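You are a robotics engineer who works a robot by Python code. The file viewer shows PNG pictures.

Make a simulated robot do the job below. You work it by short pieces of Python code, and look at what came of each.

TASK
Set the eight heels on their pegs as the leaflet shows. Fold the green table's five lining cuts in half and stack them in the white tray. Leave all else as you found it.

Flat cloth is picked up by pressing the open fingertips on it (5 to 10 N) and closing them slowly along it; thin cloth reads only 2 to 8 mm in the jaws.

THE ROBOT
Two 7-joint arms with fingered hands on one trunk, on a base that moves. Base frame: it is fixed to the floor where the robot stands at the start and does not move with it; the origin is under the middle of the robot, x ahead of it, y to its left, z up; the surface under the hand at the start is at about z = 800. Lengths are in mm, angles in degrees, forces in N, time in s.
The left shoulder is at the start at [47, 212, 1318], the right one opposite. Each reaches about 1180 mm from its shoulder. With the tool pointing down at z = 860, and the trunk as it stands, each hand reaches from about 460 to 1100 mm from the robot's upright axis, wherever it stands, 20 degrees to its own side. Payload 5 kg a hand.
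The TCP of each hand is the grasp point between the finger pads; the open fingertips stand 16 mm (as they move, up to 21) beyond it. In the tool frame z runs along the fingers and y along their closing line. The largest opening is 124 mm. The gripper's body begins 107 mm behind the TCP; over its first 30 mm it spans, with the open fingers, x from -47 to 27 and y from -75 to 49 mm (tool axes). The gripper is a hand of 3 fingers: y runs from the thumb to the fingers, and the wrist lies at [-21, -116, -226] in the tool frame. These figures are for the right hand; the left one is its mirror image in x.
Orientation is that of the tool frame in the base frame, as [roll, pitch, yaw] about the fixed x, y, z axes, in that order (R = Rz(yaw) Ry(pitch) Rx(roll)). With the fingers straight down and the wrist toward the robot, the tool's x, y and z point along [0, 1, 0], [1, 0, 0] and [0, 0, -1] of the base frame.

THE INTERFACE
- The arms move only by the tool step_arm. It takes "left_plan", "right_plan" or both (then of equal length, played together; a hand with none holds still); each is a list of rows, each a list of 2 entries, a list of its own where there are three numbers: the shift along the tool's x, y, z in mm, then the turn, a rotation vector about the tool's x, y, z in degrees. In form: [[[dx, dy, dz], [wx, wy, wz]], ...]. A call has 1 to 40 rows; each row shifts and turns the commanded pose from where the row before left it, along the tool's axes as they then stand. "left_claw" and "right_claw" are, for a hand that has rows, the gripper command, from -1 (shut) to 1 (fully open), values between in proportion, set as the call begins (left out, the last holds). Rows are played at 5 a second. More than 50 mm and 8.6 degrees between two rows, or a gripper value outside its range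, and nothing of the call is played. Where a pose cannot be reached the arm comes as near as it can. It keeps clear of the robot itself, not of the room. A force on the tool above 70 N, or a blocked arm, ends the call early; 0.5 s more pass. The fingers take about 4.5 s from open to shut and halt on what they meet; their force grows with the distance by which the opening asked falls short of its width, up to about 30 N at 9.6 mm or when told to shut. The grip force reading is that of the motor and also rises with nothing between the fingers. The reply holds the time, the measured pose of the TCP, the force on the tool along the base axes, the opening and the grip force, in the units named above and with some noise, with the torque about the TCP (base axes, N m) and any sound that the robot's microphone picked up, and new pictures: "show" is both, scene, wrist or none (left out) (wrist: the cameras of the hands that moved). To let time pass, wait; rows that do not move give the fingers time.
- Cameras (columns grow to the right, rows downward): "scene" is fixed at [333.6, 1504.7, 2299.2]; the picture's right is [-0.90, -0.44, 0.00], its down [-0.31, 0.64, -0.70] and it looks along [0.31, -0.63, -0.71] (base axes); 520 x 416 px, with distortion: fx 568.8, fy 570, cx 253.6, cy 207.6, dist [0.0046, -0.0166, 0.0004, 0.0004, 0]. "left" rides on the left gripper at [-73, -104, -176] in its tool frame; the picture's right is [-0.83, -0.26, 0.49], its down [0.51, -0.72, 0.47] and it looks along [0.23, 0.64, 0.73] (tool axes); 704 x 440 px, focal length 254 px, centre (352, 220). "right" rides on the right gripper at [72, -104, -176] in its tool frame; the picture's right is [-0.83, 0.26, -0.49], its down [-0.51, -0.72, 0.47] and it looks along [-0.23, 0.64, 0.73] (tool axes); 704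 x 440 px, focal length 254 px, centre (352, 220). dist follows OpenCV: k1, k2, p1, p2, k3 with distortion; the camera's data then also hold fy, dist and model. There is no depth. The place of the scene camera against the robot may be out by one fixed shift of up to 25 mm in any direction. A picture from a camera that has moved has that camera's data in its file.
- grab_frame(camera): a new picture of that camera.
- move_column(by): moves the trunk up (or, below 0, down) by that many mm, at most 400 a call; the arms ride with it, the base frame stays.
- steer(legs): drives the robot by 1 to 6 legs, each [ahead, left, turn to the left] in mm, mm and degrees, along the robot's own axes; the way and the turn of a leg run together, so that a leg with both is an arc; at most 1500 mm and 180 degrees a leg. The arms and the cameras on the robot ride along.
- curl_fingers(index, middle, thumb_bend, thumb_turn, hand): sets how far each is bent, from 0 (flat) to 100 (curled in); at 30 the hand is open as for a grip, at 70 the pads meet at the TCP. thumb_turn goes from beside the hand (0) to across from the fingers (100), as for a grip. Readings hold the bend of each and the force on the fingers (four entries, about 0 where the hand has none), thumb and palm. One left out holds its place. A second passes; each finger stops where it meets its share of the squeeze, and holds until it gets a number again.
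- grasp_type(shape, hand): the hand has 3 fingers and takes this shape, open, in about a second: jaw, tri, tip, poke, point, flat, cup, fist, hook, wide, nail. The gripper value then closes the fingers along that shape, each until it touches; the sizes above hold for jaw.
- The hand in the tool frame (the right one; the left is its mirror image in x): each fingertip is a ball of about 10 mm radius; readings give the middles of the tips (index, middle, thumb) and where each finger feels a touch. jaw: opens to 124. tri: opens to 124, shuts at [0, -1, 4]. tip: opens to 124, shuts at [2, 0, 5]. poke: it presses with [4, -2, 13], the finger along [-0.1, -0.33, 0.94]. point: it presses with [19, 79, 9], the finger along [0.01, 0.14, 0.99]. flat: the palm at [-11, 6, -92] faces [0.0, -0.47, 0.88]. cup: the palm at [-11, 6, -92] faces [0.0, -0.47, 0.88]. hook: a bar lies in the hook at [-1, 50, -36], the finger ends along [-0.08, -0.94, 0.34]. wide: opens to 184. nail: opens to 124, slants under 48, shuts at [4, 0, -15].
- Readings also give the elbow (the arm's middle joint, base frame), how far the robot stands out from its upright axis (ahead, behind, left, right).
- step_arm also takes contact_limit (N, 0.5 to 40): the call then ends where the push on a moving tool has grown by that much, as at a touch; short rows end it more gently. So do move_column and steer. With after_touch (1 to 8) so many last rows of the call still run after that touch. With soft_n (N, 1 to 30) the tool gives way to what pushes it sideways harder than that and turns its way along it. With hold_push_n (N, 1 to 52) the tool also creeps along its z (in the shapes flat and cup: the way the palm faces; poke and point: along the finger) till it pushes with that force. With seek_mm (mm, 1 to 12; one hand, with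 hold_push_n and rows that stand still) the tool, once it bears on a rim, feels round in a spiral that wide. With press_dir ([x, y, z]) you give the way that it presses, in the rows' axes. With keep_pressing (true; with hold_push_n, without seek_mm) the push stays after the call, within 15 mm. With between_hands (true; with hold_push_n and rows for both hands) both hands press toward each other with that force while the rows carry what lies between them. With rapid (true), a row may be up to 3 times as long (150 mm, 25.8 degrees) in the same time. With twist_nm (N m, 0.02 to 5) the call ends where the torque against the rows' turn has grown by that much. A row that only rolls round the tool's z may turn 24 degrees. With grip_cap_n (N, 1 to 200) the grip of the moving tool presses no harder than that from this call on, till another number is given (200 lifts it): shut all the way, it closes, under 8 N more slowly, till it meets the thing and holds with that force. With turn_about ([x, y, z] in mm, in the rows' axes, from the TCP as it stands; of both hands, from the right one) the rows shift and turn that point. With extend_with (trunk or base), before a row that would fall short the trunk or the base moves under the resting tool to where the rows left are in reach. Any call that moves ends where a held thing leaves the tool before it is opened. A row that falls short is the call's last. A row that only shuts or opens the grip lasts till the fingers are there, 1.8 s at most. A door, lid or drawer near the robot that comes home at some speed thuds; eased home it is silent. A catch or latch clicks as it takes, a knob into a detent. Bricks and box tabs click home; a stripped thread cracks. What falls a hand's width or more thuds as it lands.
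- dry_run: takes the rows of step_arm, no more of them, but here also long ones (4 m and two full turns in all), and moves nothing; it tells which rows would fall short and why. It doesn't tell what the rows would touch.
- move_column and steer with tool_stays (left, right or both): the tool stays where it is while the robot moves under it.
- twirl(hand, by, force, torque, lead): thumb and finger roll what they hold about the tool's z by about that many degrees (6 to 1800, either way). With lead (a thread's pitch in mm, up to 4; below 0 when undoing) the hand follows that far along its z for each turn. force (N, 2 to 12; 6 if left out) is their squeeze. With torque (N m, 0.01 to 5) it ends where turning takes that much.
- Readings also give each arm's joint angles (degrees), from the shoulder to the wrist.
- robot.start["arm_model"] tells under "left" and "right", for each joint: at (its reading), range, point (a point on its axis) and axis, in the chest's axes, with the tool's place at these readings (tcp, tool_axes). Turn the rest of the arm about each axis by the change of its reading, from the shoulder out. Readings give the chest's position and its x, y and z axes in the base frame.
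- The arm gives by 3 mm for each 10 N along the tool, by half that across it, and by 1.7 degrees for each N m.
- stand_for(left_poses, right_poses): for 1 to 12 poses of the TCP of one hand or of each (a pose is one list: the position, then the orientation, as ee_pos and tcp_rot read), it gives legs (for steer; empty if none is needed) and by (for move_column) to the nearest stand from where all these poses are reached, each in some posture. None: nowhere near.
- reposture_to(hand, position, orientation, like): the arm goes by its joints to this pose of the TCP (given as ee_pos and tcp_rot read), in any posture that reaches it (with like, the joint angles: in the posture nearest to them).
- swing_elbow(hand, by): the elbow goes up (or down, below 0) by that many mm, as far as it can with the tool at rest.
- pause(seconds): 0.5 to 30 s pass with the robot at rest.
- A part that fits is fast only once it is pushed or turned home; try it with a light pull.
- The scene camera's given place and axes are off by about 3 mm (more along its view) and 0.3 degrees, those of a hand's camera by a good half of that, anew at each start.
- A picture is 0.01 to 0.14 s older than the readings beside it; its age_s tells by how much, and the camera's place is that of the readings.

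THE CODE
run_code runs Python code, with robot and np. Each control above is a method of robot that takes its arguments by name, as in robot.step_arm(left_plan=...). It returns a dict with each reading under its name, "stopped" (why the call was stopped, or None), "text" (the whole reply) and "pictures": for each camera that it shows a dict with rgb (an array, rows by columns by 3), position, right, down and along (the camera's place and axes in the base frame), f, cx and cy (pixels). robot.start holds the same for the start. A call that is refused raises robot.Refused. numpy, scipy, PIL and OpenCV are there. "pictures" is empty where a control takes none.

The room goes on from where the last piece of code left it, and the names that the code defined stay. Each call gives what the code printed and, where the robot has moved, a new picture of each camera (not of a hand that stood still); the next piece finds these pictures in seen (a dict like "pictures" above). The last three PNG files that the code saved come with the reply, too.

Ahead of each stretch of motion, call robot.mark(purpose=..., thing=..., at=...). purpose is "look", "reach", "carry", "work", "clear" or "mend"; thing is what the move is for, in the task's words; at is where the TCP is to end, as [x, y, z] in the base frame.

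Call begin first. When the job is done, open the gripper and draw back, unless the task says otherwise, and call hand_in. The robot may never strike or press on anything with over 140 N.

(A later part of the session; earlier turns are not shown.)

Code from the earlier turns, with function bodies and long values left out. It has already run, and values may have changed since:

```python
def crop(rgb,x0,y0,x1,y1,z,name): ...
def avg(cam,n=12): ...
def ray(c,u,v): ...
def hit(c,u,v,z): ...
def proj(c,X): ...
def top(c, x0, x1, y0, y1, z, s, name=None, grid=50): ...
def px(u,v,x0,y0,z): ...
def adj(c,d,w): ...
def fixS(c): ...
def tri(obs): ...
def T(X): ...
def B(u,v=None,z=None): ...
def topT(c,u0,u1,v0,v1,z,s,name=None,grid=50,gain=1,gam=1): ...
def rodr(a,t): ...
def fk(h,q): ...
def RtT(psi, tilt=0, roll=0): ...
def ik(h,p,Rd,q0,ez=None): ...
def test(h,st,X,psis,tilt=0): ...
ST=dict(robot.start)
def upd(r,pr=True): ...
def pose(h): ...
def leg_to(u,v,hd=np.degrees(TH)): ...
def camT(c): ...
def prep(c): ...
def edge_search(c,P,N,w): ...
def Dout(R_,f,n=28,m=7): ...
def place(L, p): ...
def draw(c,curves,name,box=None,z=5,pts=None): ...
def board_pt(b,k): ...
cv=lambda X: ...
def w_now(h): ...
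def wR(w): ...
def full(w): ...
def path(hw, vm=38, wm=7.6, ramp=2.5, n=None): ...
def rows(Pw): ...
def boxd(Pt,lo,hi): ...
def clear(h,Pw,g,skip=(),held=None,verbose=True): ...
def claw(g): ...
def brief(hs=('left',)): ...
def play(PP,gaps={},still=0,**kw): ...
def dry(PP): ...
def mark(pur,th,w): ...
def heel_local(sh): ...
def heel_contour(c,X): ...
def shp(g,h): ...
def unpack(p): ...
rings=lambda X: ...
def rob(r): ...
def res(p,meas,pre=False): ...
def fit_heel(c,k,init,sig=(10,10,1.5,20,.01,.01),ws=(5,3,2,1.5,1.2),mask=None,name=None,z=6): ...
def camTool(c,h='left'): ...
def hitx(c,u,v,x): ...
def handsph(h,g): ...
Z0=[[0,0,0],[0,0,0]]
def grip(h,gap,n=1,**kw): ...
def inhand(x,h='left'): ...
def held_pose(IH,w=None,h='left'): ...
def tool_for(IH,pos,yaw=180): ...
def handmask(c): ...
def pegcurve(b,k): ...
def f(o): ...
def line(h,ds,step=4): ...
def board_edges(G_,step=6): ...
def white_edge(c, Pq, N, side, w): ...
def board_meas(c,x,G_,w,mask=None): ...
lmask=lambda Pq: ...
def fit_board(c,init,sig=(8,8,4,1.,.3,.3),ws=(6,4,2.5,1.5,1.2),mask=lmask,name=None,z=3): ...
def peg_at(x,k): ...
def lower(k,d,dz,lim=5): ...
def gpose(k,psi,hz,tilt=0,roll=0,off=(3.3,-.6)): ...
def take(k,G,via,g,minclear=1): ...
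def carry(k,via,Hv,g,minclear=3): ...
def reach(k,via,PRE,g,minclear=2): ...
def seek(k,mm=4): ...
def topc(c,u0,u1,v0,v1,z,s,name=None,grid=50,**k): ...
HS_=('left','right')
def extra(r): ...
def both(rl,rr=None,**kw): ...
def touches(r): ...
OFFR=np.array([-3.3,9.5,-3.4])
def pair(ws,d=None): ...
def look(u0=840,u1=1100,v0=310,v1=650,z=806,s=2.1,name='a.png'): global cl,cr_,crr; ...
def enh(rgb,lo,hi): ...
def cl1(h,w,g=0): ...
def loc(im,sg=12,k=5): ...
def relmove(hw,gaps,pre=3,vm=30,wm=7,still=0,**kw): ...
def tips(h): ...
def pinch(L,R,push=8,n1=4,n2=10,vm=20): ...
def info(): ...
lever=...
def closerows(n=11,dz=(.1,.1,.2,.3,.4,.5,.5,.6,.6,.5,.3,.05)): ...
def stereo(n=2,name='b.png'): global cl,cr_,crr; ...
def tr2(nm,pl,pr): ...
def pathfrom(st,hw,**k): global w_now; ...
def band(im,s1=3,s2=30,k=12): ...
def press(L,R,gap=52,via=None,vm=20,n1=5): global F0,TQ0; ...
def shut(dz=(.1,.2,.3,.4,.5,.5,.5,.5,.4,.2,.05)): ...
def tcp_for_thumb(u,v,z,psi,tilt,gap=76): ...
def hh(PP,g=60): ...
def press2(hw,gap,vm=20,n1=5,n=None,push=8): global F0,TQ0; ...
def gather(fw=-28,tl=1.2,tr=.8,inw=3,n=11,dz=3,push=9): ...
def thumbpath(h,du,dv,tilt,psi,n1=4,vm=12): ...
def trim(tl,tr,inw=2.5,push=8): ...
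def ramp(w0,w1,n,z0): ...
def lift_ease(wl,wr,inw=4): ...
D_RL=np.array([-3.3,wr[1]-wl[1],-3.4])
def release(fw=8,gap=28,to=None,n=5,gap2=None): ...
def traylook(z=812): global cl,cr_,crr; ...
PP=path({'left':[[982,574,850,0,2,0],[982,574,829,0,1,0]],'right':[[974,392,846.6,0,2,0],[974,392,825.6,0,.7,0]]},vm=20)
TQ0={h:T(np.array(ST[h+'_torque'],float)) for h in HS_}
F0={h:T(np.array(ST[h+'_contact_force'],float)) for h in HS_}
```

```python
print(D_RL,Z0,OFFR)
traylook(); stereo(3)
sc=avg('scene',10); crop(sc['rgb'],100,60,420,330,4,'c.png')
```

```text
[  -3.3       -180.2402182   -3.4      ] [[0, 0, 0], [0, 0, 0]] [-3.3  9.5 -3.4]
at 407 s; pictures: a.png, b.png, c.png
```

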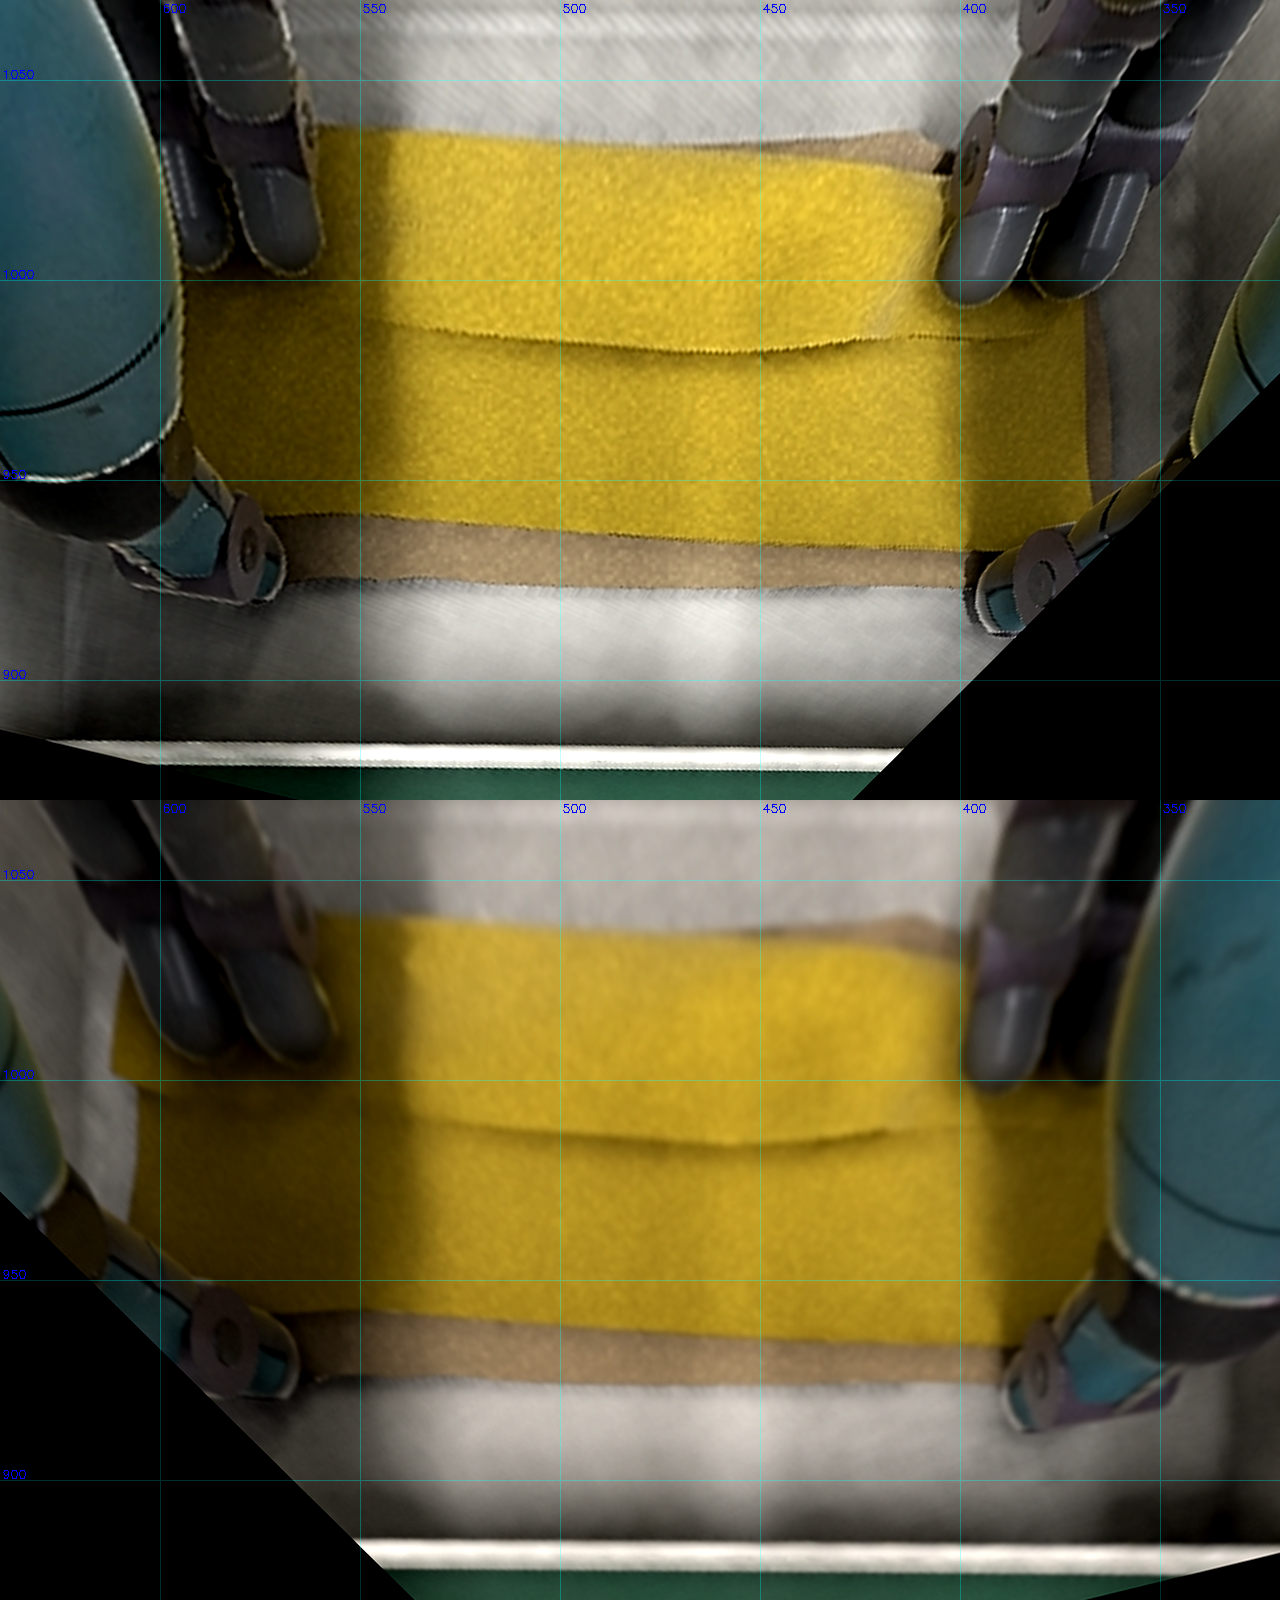

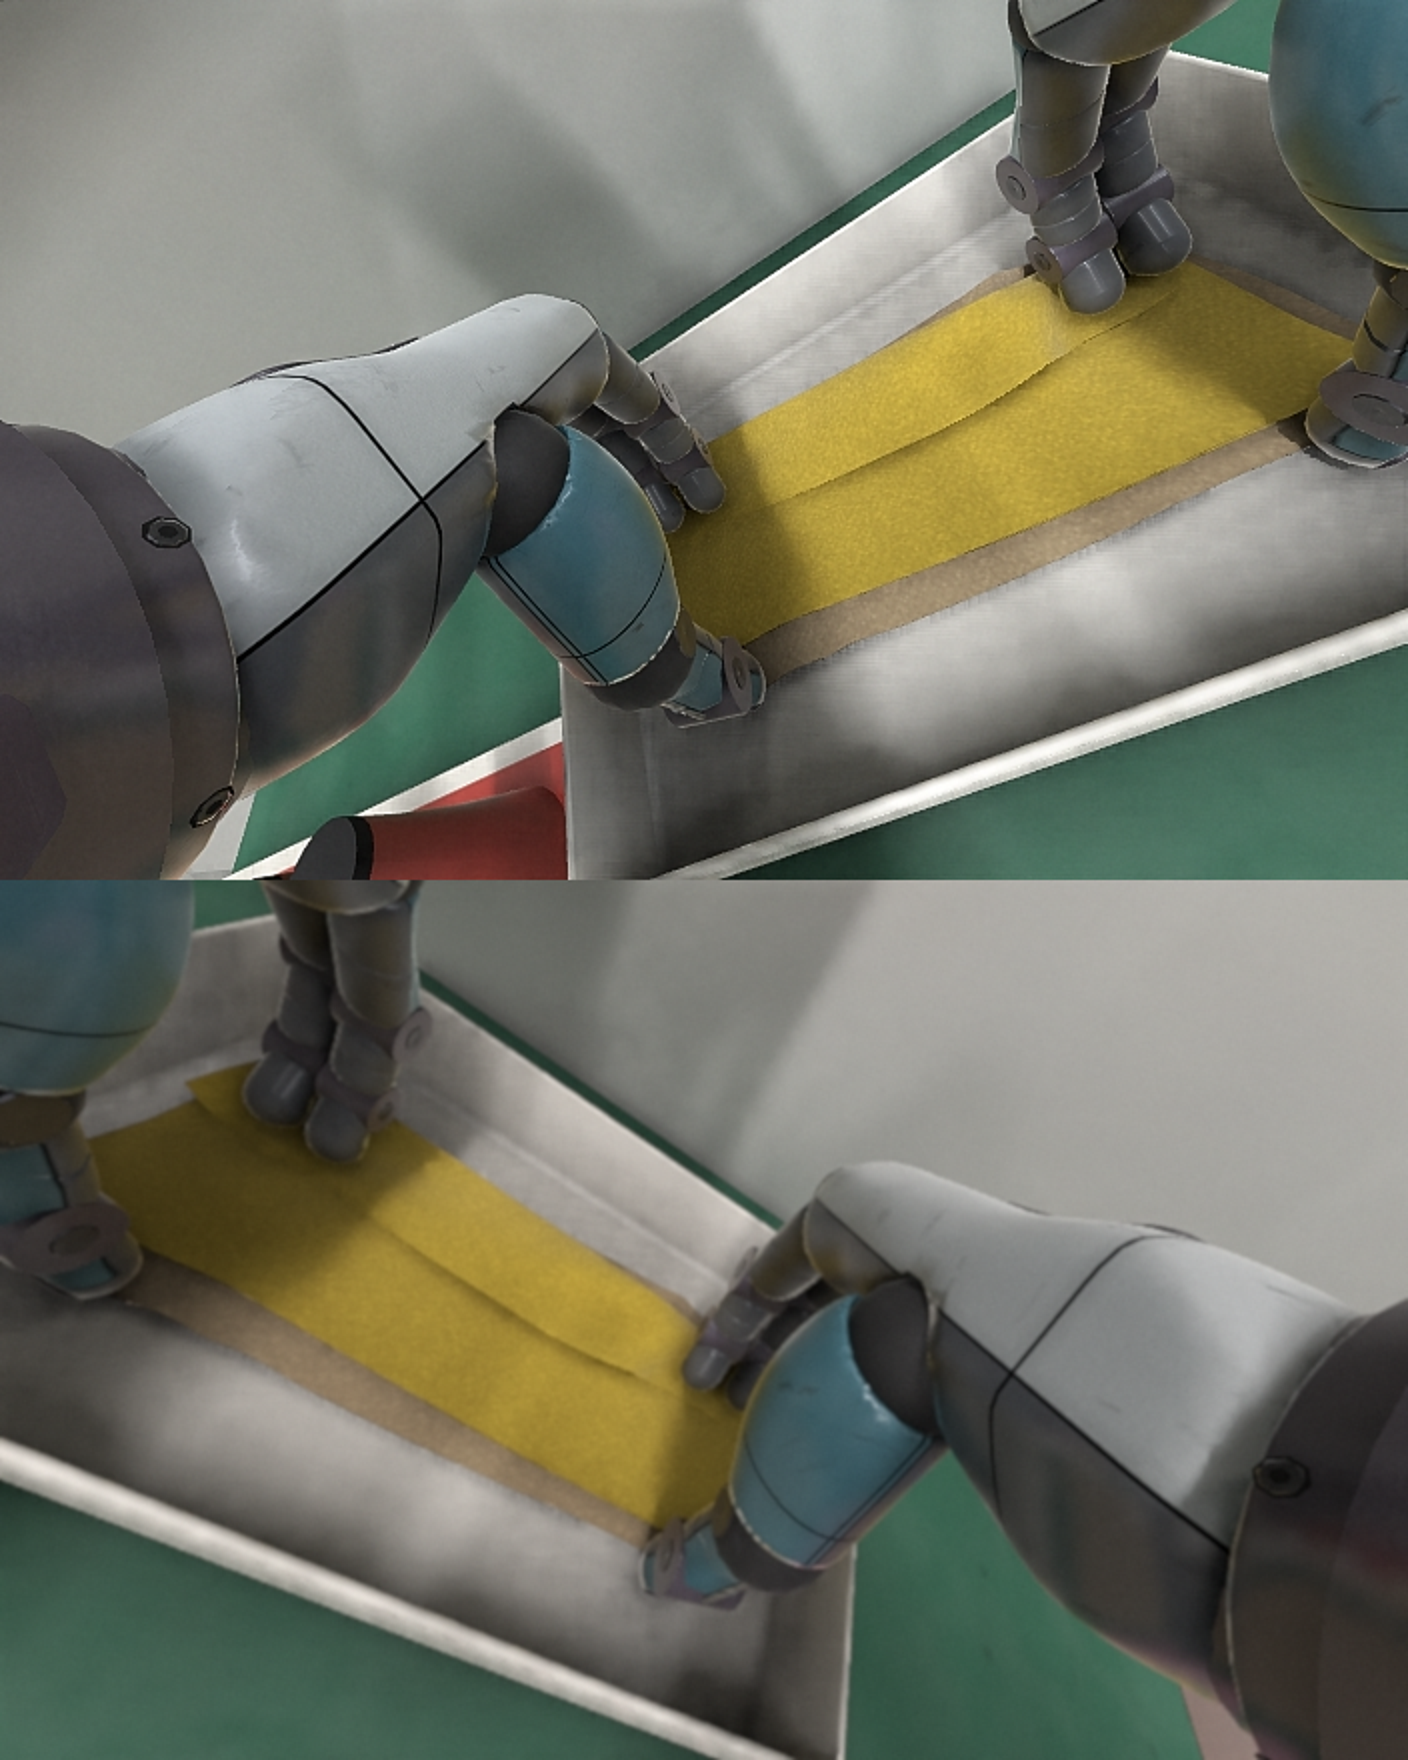

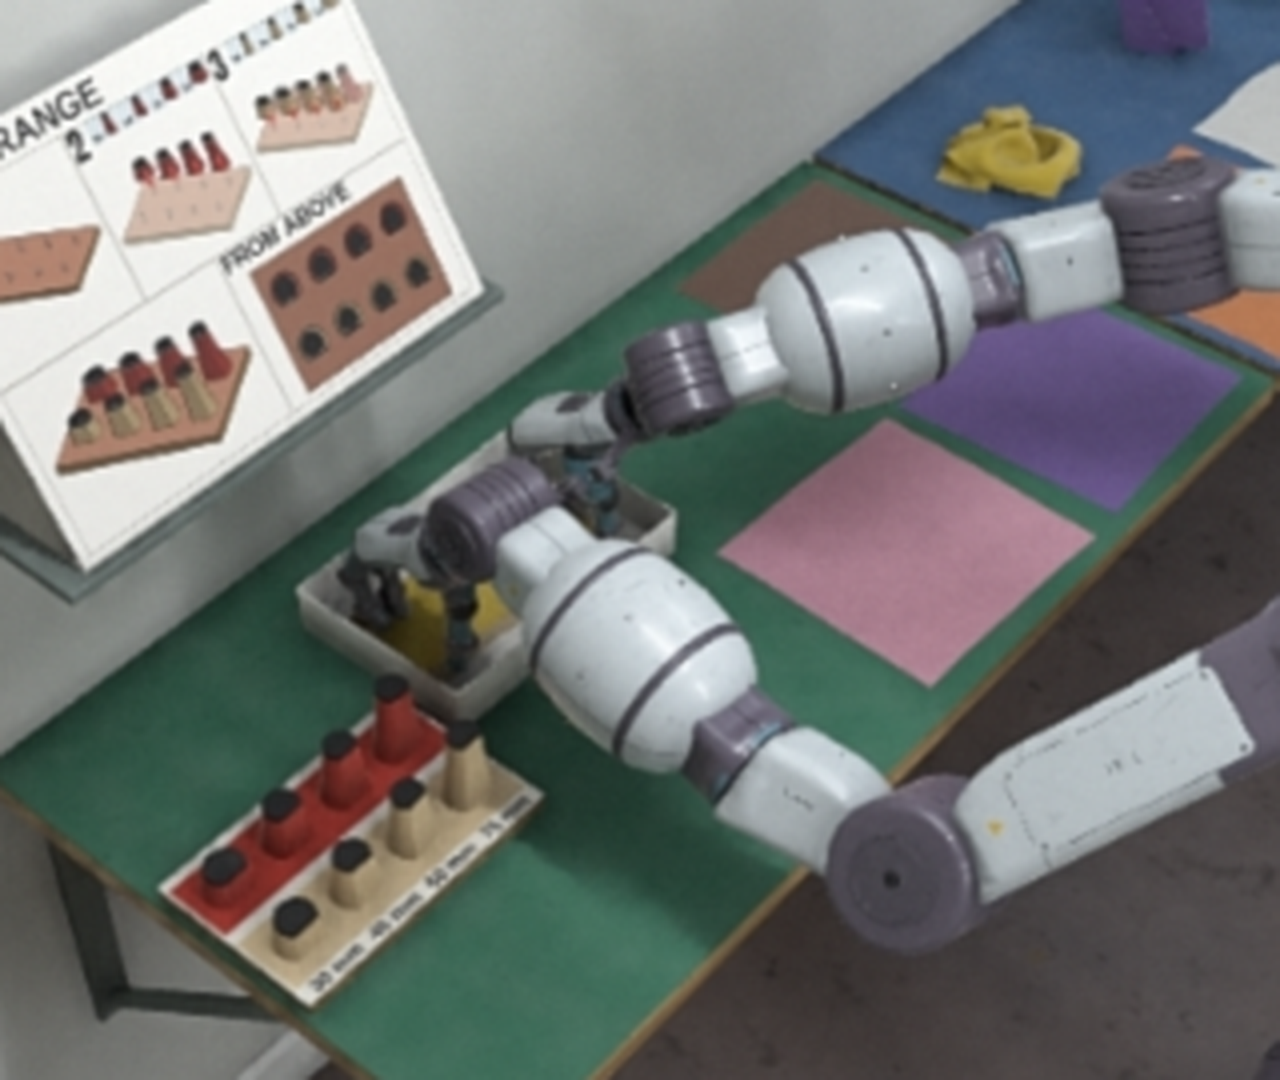

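```python
brief(HS_);info()
print({k:v for k,v in ST.items() if 'finger' in k or 'thumb' in k or 'touch' in k or 'bend' in k})
print(TQ0,F0,lever('left'),lever('right'))
```

```text
t 406.6 left [981.  573.3 819.8   0.2   1.7  -0.1] F [0.1 0.8 9.1] gap 65.5 grip 0.2 ff [0.0, 0.1, 0.1, 0.0, 0.1, 0.1] q [ 52.  28. -16.  74.  29. -63.   7.] el [422. 621. 983.]
t 406.6 right [973.2 392.5 818.6   0.1   1.5   0. ] F [-1.6 -0.1  9. ] gap 66.1 grip 0.0 ff [0.0, 0.0, 0.0, 0.0, 0.0, 0.1] q [ 83.  -1. -84.  56.  30. -63.  69.] el [ 592.   24. 1121.]
left tips [[-7.9, 26.1, 4.3], [15.7, 28.4, 3.9], [4.1, -52.6, 2.9]] torque [-0.18 -0.18 -0.14]
right tips [[7.1, 26.4, 4.6], [-16.4, 28.7, 4.5], [-3.4, -55.0, 4.3]] torque [ 0.03 -0.2   0.03]
{'left_finger_gap': 65.5, 'left_bend': [60.0, 59.0, 46.0, 100.0], 'left_finger forces': [0.0, 0.1, 0.1, 0.0, 0.1, 0.1], 'left_fingertips': [[-7.9, 26.1, 4.3], [15.7, 28.4, 3.9], [4.1, -52.6, 2.9]], 'right_finger_gap': 66.1, 'right_bend': [60.0, 58.0, 44.0, 100.0], 'right_finger forces': [0.0, 0.0, 0.0, 0.0, 0.0, 0.1], 'right_fingertips': [[7.1, 26.4, 4.6], [-16.4, 28.7, 4.5], [-3.4, -55.0, 4.3]], 'left_touch': [[-13.9, 10.6, 15.1], None, [-4.5, -16.0, 13.9]], 'the left tool went since the first touch': [0.3, 1.1, 0.2], 'right_touch': [None, None, [4.8, -16.0, 15.4]]}
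{'left': array([-0.23324525,  0.0640051 , -0.14      ]), 'right': array([0.06780082, 0.01740829, 0.04      ])} {'left': array([ 1.32591216,  1.26962866, -1.7       ]), 'right': array([ 0.19633427, -0.36256428, -0.1       ])} [10.8 22.7  4.9] [ 9.1 23.7 -4.1]
at 407 s; pictures: none, as the robot has not moved
```

```python
L=[976,573,826,0,5.5,0];R=[967.5,392.5,822.6,0,5.5,0]
mark('mend','yellow lining cut',L)
a={h:rows(np.array([w_now(h)+[0,0,z,0,0,0] for z in(0,8,17)])) for h in HS_}
both(a['left'],a['right'])
PP=path({'left':[L[:2]+[829]+L[3:]],'right':[R[:2]+[825.6]+R[3:]]},n=6)
for h in PP: clear(h,PP[h],30)
play(PP,gaps={'left':26,'right':26},still=2);info()
TQ0={h:T(np.array(ST[h+'_torque'],float)) for h in HS_};F0={h:T(np.array(ST[h+'_contact_force'],float)) for h in HS_}
both([Z0]*6,hold_push_n=9);print('lever',lever('left'),lever('right'));info()
traylook()
```

```text
t 408.3 left [982.  573.5 828.7   0.2   0.9  -0.2] F [ 1.4  1.3 -1.8] gap 68.7 grip 0.0 ff [0.0, 0.0, 0.0, 0.0, 0.0, 0.0] q [ 52.  29. -16.  74.  29. -65.   7.] el [424. 622. 987.]
t 408.3 right [974.6 392.  828.4  -0.    0.9  -0.1] F [ 0.2 -0.   0. ] gap 69.3 grip 0.0 ff [0.0, 0.1, 0.1, 0.0, 0.0, 0.0] q [ 84.  -1. -83.  57.  30. -65.  68.] el [ 595.   21. 1125.]
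left 6 rows; ik err 0.0; q [ 49.  29. -15.  78.  28. -61.   8.] hand-table 11@6; hand-tray 25@0;
right 6 rows; ik err 0.0; q [ 83.   1. -85.  61.  24. -65.  73.] hand-table 7@6; hand-tray 31@0;
t 411.0 left [975.8 573.3 829.3  -0.1   5.5  -0.1] F [ 1.2  1.3 -1.7] gap 27.8 grip 0.0 ff [0.1, 0.0, 0.0, 0.0, 0.0, 0.0] q [ 49.  30. -14.  78.  28. -61.   8.] el [402. 629. 974.]
t 411.0 right [967.8 392.3 826.7  -0.    5.7   0.2] F [ 0.4 -0.4  0.2] gap 25.8 grip 0.1 ff [0.1, 0.1, 0.1, 0.1, 0.0, 0.0] q [ 83.   1. -84.  62.  24. -65.  73.] el [ 590.    5. 1115.]
["left joints allow a turn about the tool's z of: [100.0, -40.0]", "right joints allow a turn about the tool's z of: [40.0, -100.0]"]
left tips [[-8.0, 21.2, 5.9], [14.7, 22.8, 5.1], [0.1, -23.8, 2.8]] torque [-0.23  0.02 -0.16]
right tips [[7.5, 23.3, 5.2], [-15.9, 22.4, 4.7], [0.5, -24.3, 2.5]] torque [0.06 0.09 0.05]
t 412.4 left [975.9 573.3 822.   -0.2   5.2   0. ] F [-0.4  1.5 11.5] gap 26.7 grip 0.0 ff [0.1, 0.0, 0.1, 0.0, 0.1, 0.0] q [ 49.  29. -15.  77.  28. -60.   7.] el [404. 625. 974.]
t 412.4 right [966.2 392.4 820.3  -0.    5.4   0.3] F [-0.2 -0.7 10.5] gap 25.5 grip 0.1 ff [0.1, 0.1, 0.0, 0.1, 0.0, 0.0] q [ 82.   0. -84.  60.  24. -64.  73.] el [ 588.    9. 1111.]
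lever [ 13.2 -29.3   7.3] [ 10.3 -24.   -4.2]
left tips [[-8.0, 21.2, 5.9], [14.7, 22.8, 5.1], [1.3, -22.7, 3.0]] torque [-0.14  0.41 -0.12]
right tips [[7.5, 23.3, 5.2], [-15.9, 22.4, 4.7], [0.7, -23.0, 2.7]] torque [0.02 0.33 0.05]
at 412 s; pictures: scene, right, left, a.png
```

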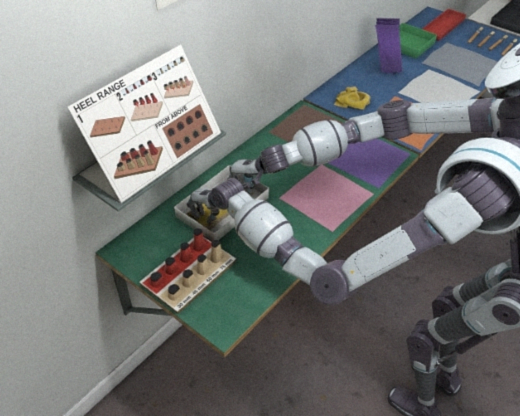

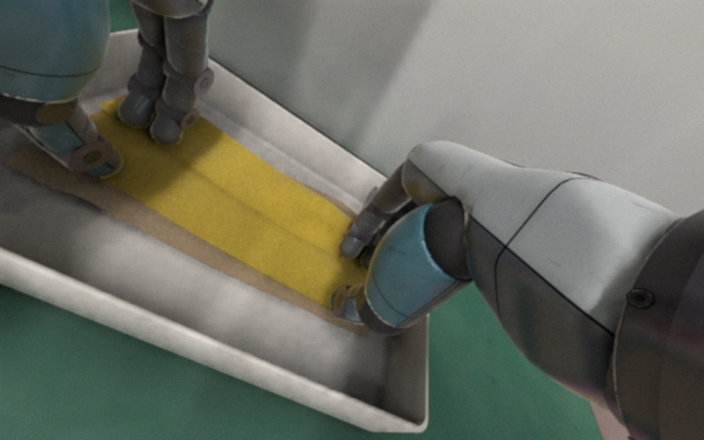

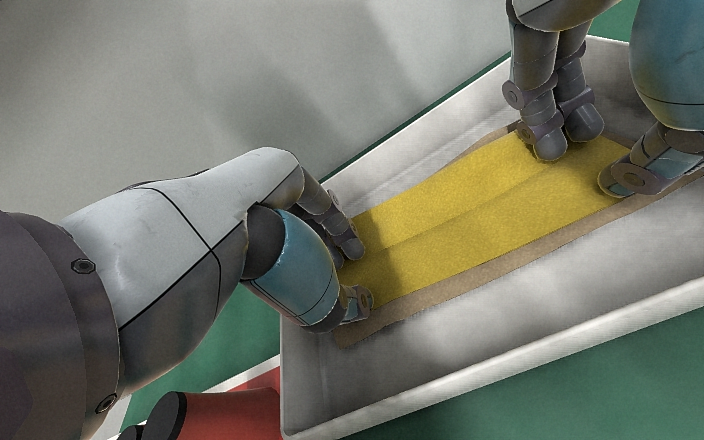

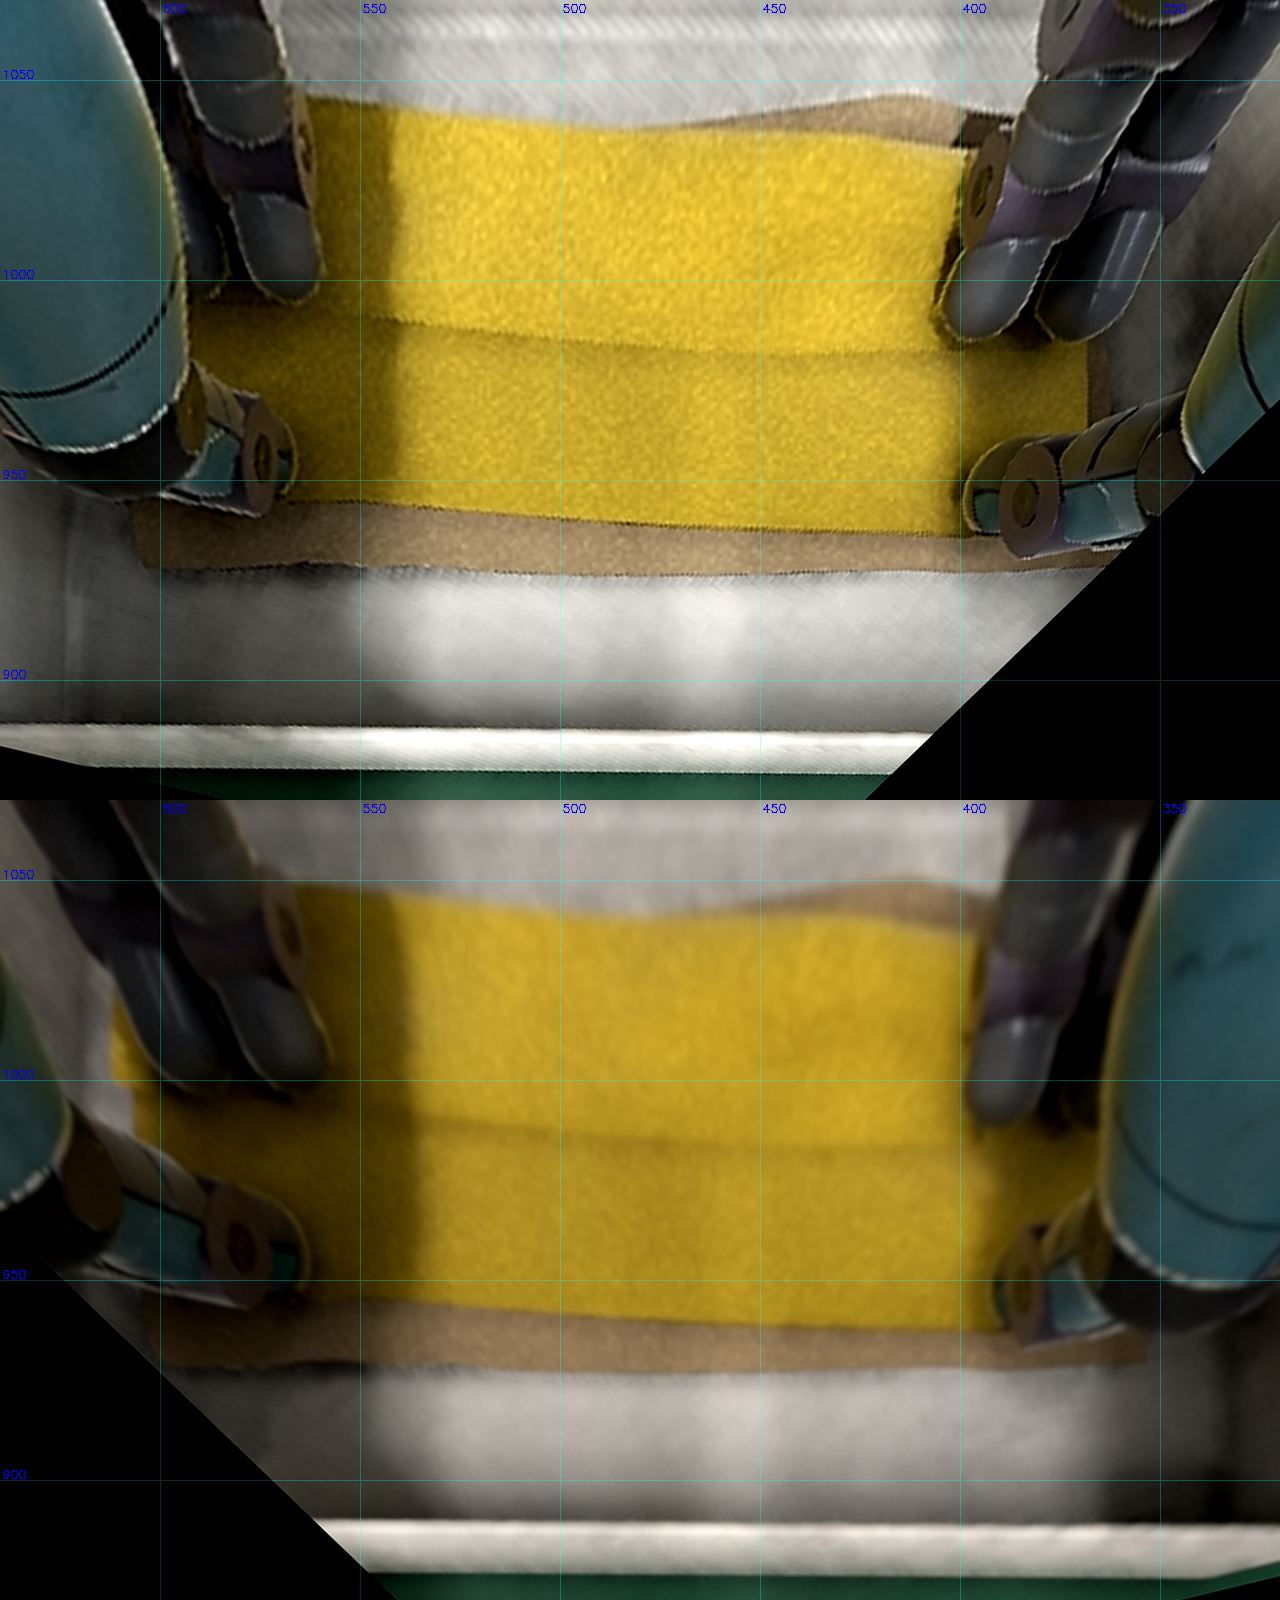

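```python
mark('work','yellow lining cut',w_now('left'))
trim(-2.2,-2.2,inw=0,push=9)
both([Z0]*2,hold_push_n=9,left_claw=claw(48),right_claw=claw(48));print('lever',lever('left'),lever('right'));info()
traylook(815)
```

```text
t 413.4 left [976.9 573.9 821.3  -0.3   3.   -0. ] F [1.8 2.6 6.5] gap 27.3 grip 0.1 ff [0.0, 0.0, 0.1, 0.0, 0.0, 0.1] q [ 50.  29. -15.  76.  29. -62.   7.] el [413. 624. 979.]
t 413.4 right [968.  391.8 820.1  -0.    3.1   0.2] F [ 0.8 -1.2  7.2] gap 24.9 grip 0.2 ff [0.0, 0.0, 0.1, 0.1, 0.0, 0.0] q [ 83.  -0. -84.  59.  27. -64.  71.] el [ 590.   13. 1114.]
lever [  8.2 -27.2  -1.9] [  7.  -10.8   1.7]
t 415.3 left [977.8 573.5 819.7  -0.2   3.3  -0.1] F [2.6 0.9 8.5] gap 34.2 grip 1.7 ff [0.0, 0.1, 0.0, 0.0, 0.0, 0.0] q [ 50.  29. -15.  76.  29. -62.   7.] el [413. 624. 978.]
t 415.3 right [968.2 392.3 818.3  -0.1   3.2   0.2] F [1.  0.7 6.7] gap 35.1 grip 2.0 ff [0.0, 0.0, 0.0, 0.0, 0.0, 0.0] q [ 82.  -0. -84.  59.  26. -64.  71.] el [ 589.   14. 1113.]
lever [ 10.2 -11.7   2.1] [ 6.5 -3.  -0.8]
left tips [[-8.6, 27.6, 5.0], [14.9, 25.9, 4.2], [-0.6, -19.8, 1.7]] torque [-0.21  0.14 -0.14]
right tips [[8.5, 24.4, 3.7], [-15.7, 27.3, 4.3], [0.6, -23.2, 2.1]] torque [0.06 0.11 0.02]
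at 415 s; pictures: scene, right, left, a.png
```

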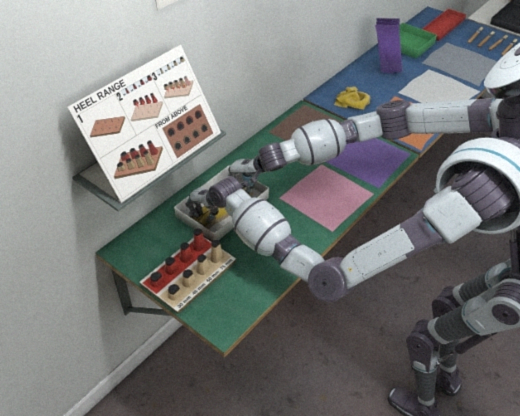

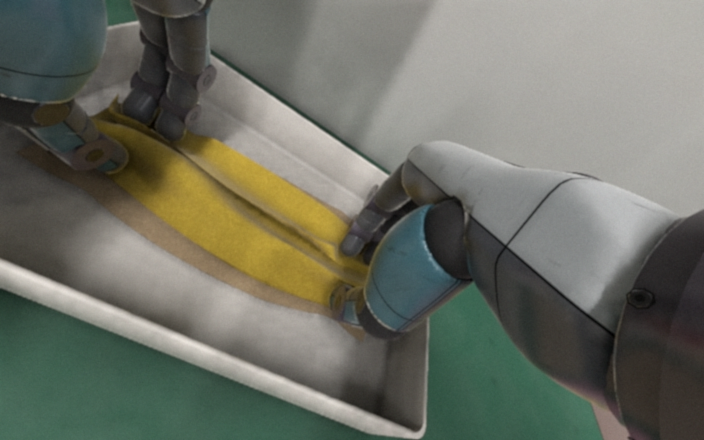

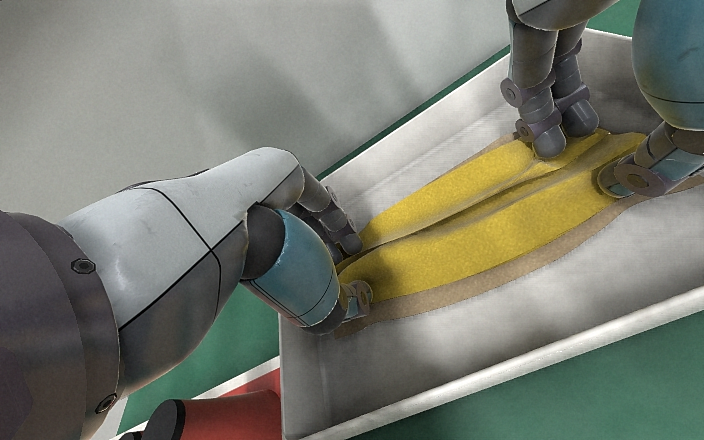

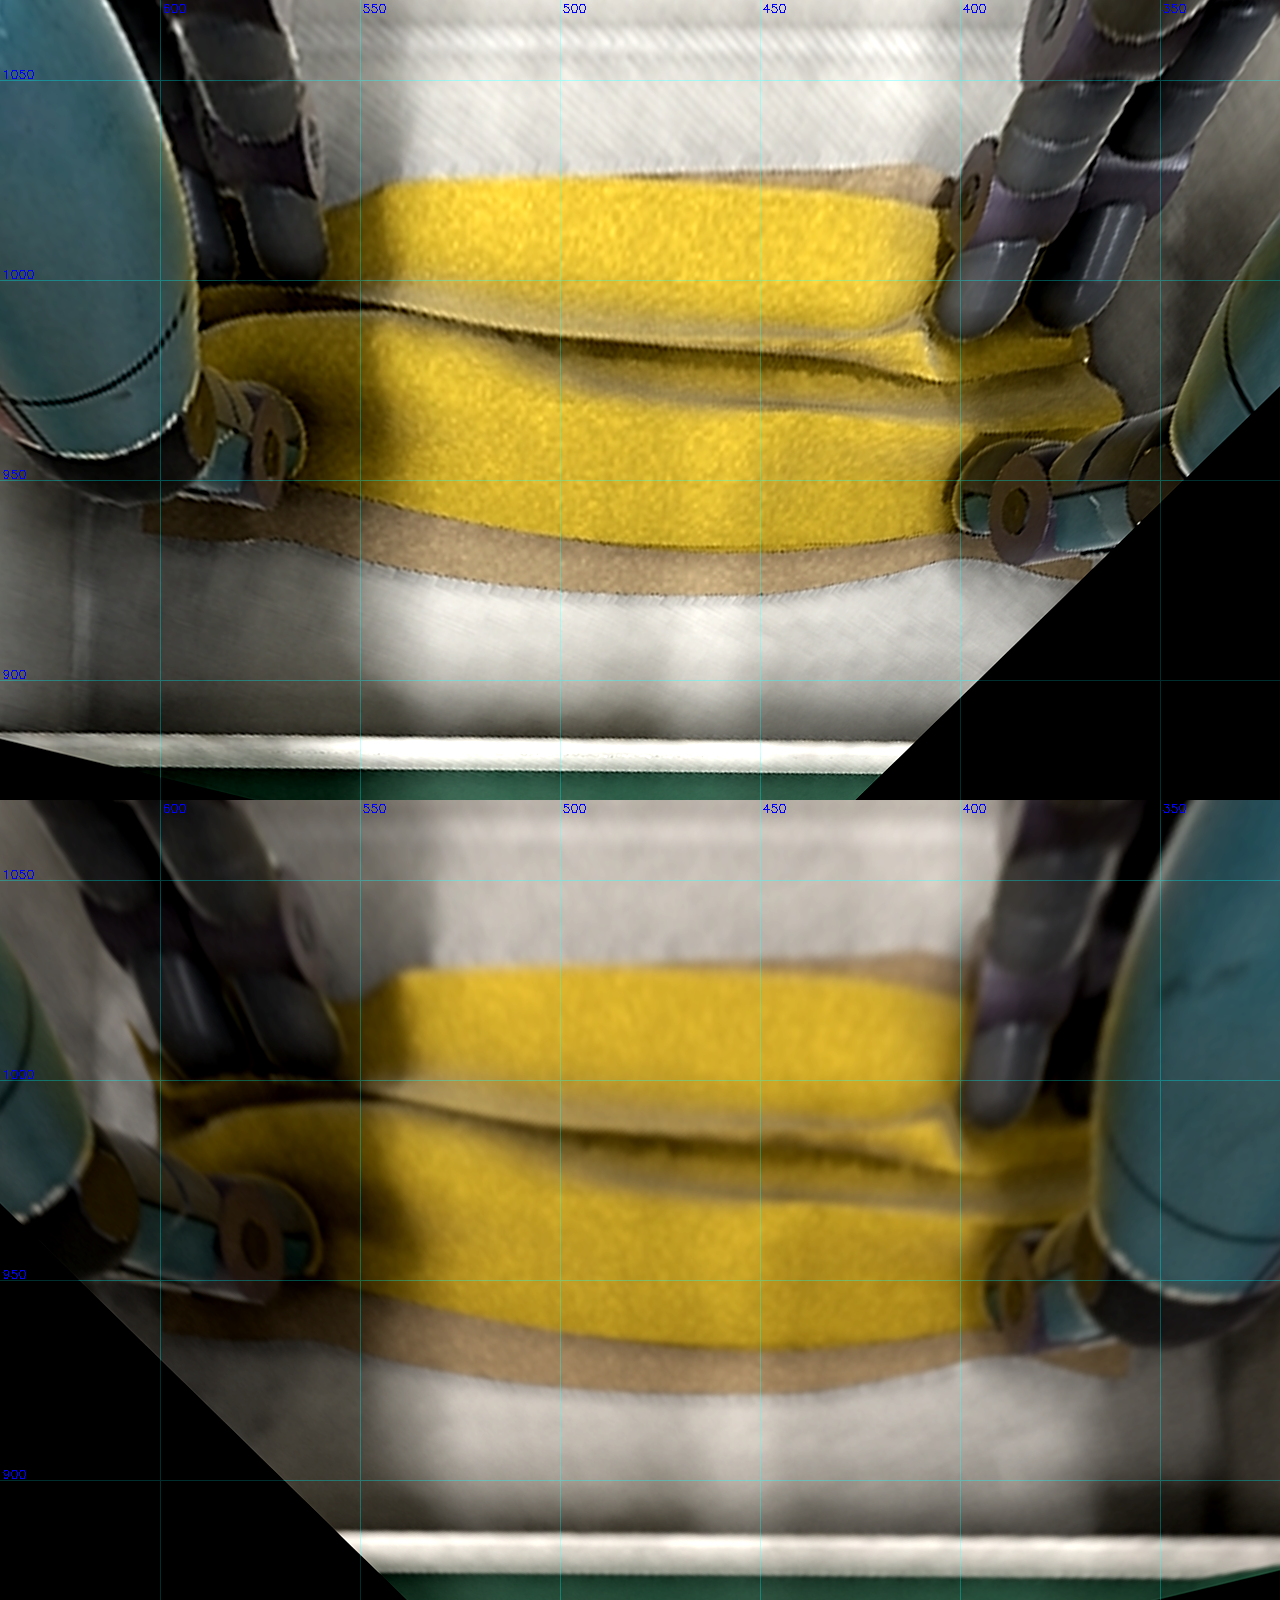

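```python
r=robot.grab_frame(camera='left');print(r['text'])
stereo(4)
print({k:v for k,v in ST.items() if 'touch' in k or 'bend' in k})
```

```text
taken
{'left_bend': [58.0, 60.0, 61.0, 100.0], 'right_bend': [61.0, 59.0, 59.0, 100.0], 'left_touch': [[-13.9, 10.6, 15.1], None, [-4.5, -16.0, 13.9]], 'the left tool went since the first touch': [0.3, 1.1, 0.2], 'right_touch': [None, None, [4.8, -16.0, 15.4]]}
at 415 s; pictures: b.png
```

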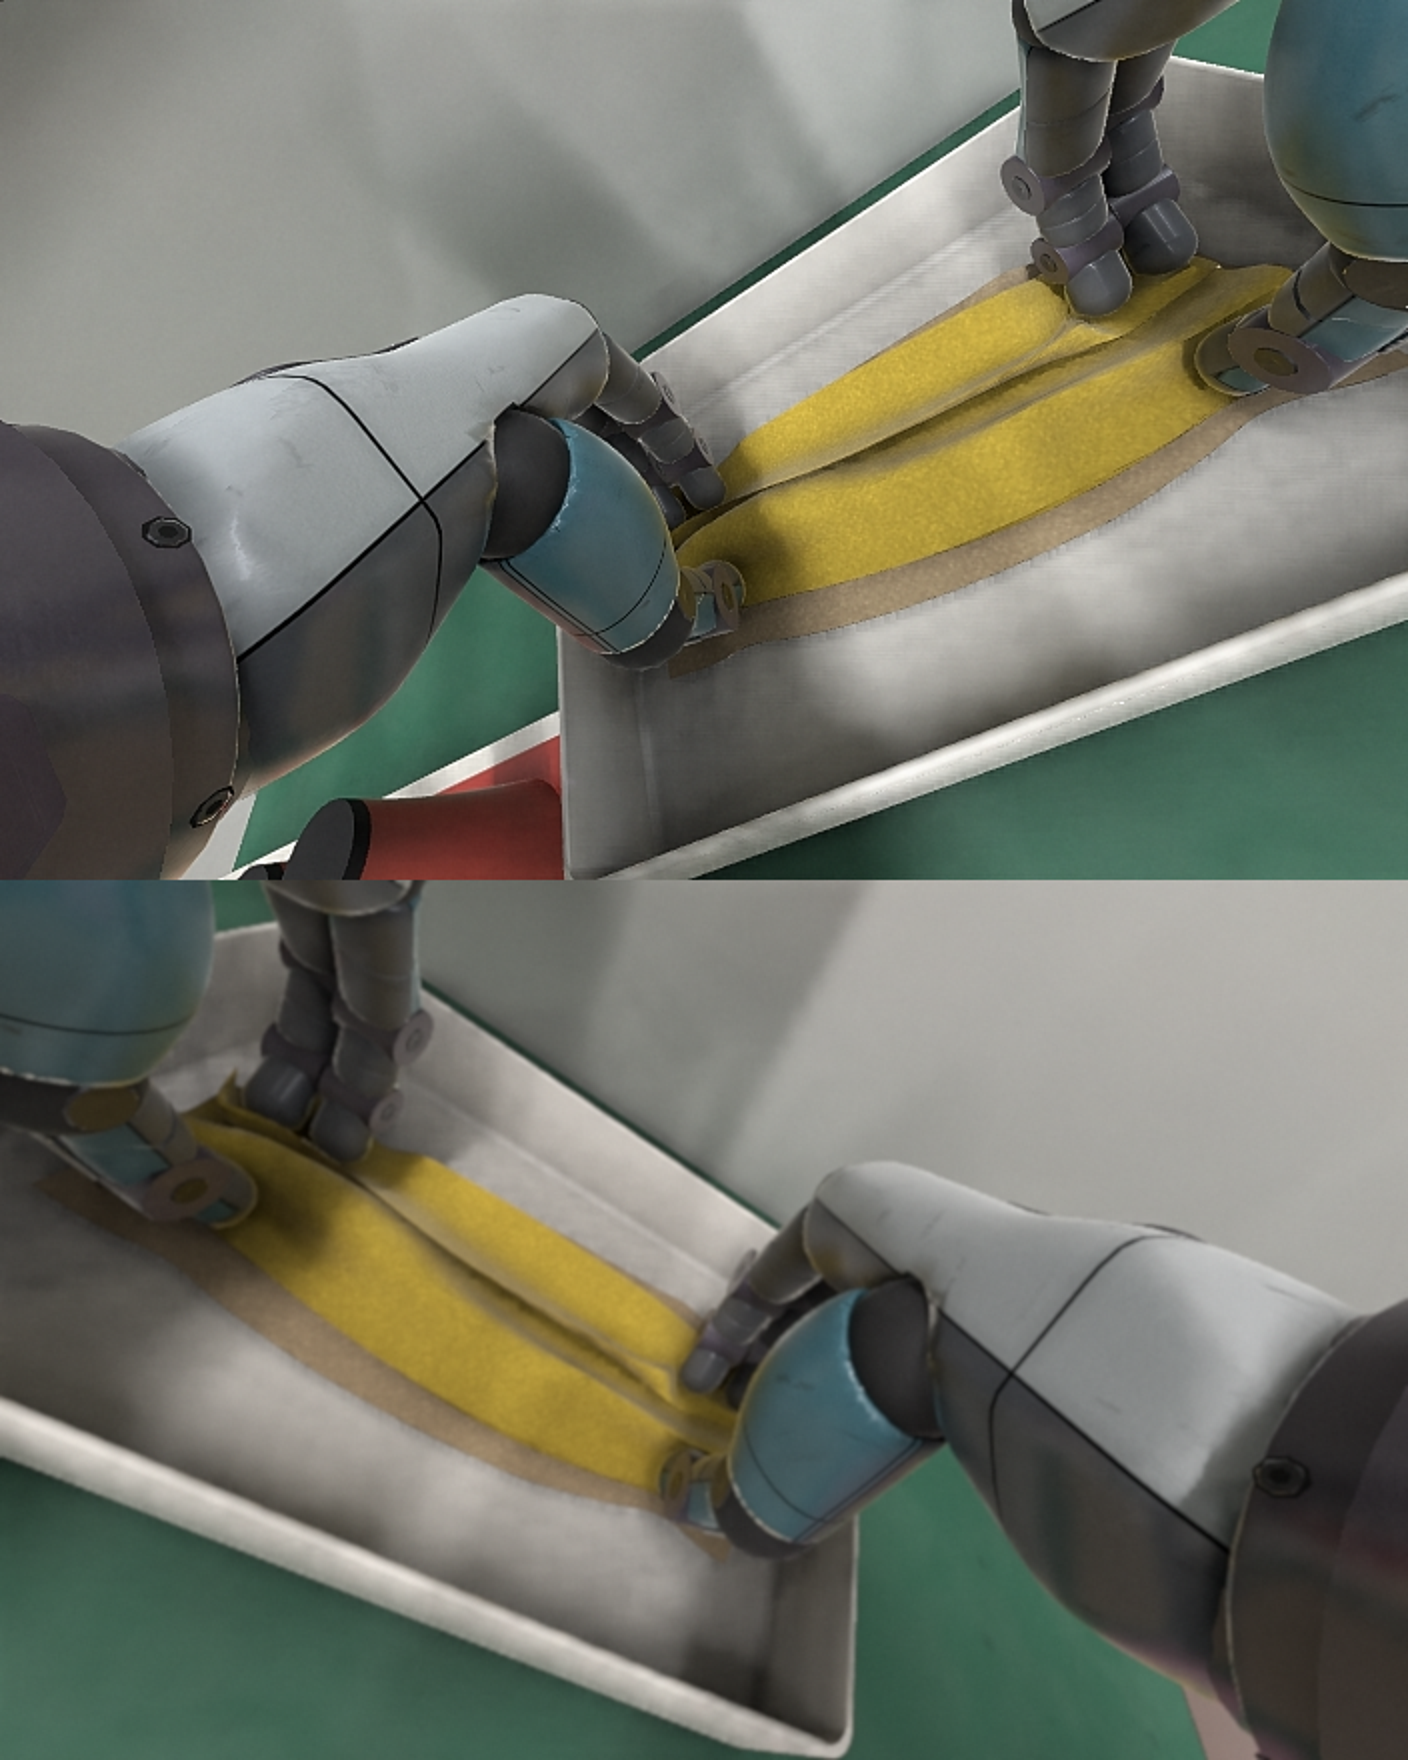

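```python
mark('mend','yellow lining cut',w_now('left'))
def curl(hand,**k):
    r=upd(robot.curl_fingers(hand=hand,**k));return r
def st2():
    for h in HS_: print(h,w_now(h).round(1),'lever',lever(h),'tips',ST[h+'_fingertips'],'bend',ST[h+'_bend'])
curl('left',index=54,middle=54,thumb_bend=52);curl('right',index=56,middle=56,thumb_bend=52)
st2();traylook(815)
```

```text
left [978.  573.3 820.7  -0.2   3.    0. ] lever [ 11.8 -31.    1.7] tips [[-7.3, 34.5, 4.8], [15.3, 34.5, 4.8], [0.2, -31.5, 2.5]] bend [54.0, 54.0, 54.0, 100.0]
right [968.3 392.1 819.2  -0.1   3.    0.2] lever [  8.4 -23.1  -5.9] tips [[7.4, 30.7, 4.1], [-15.9, 30.3, 5.0], [-0.9, -32.7, 2.1]] bend [57.0, 56.0, 53.0, 100.0]
at 417 s; pictures: scene, right, left, a.png
```

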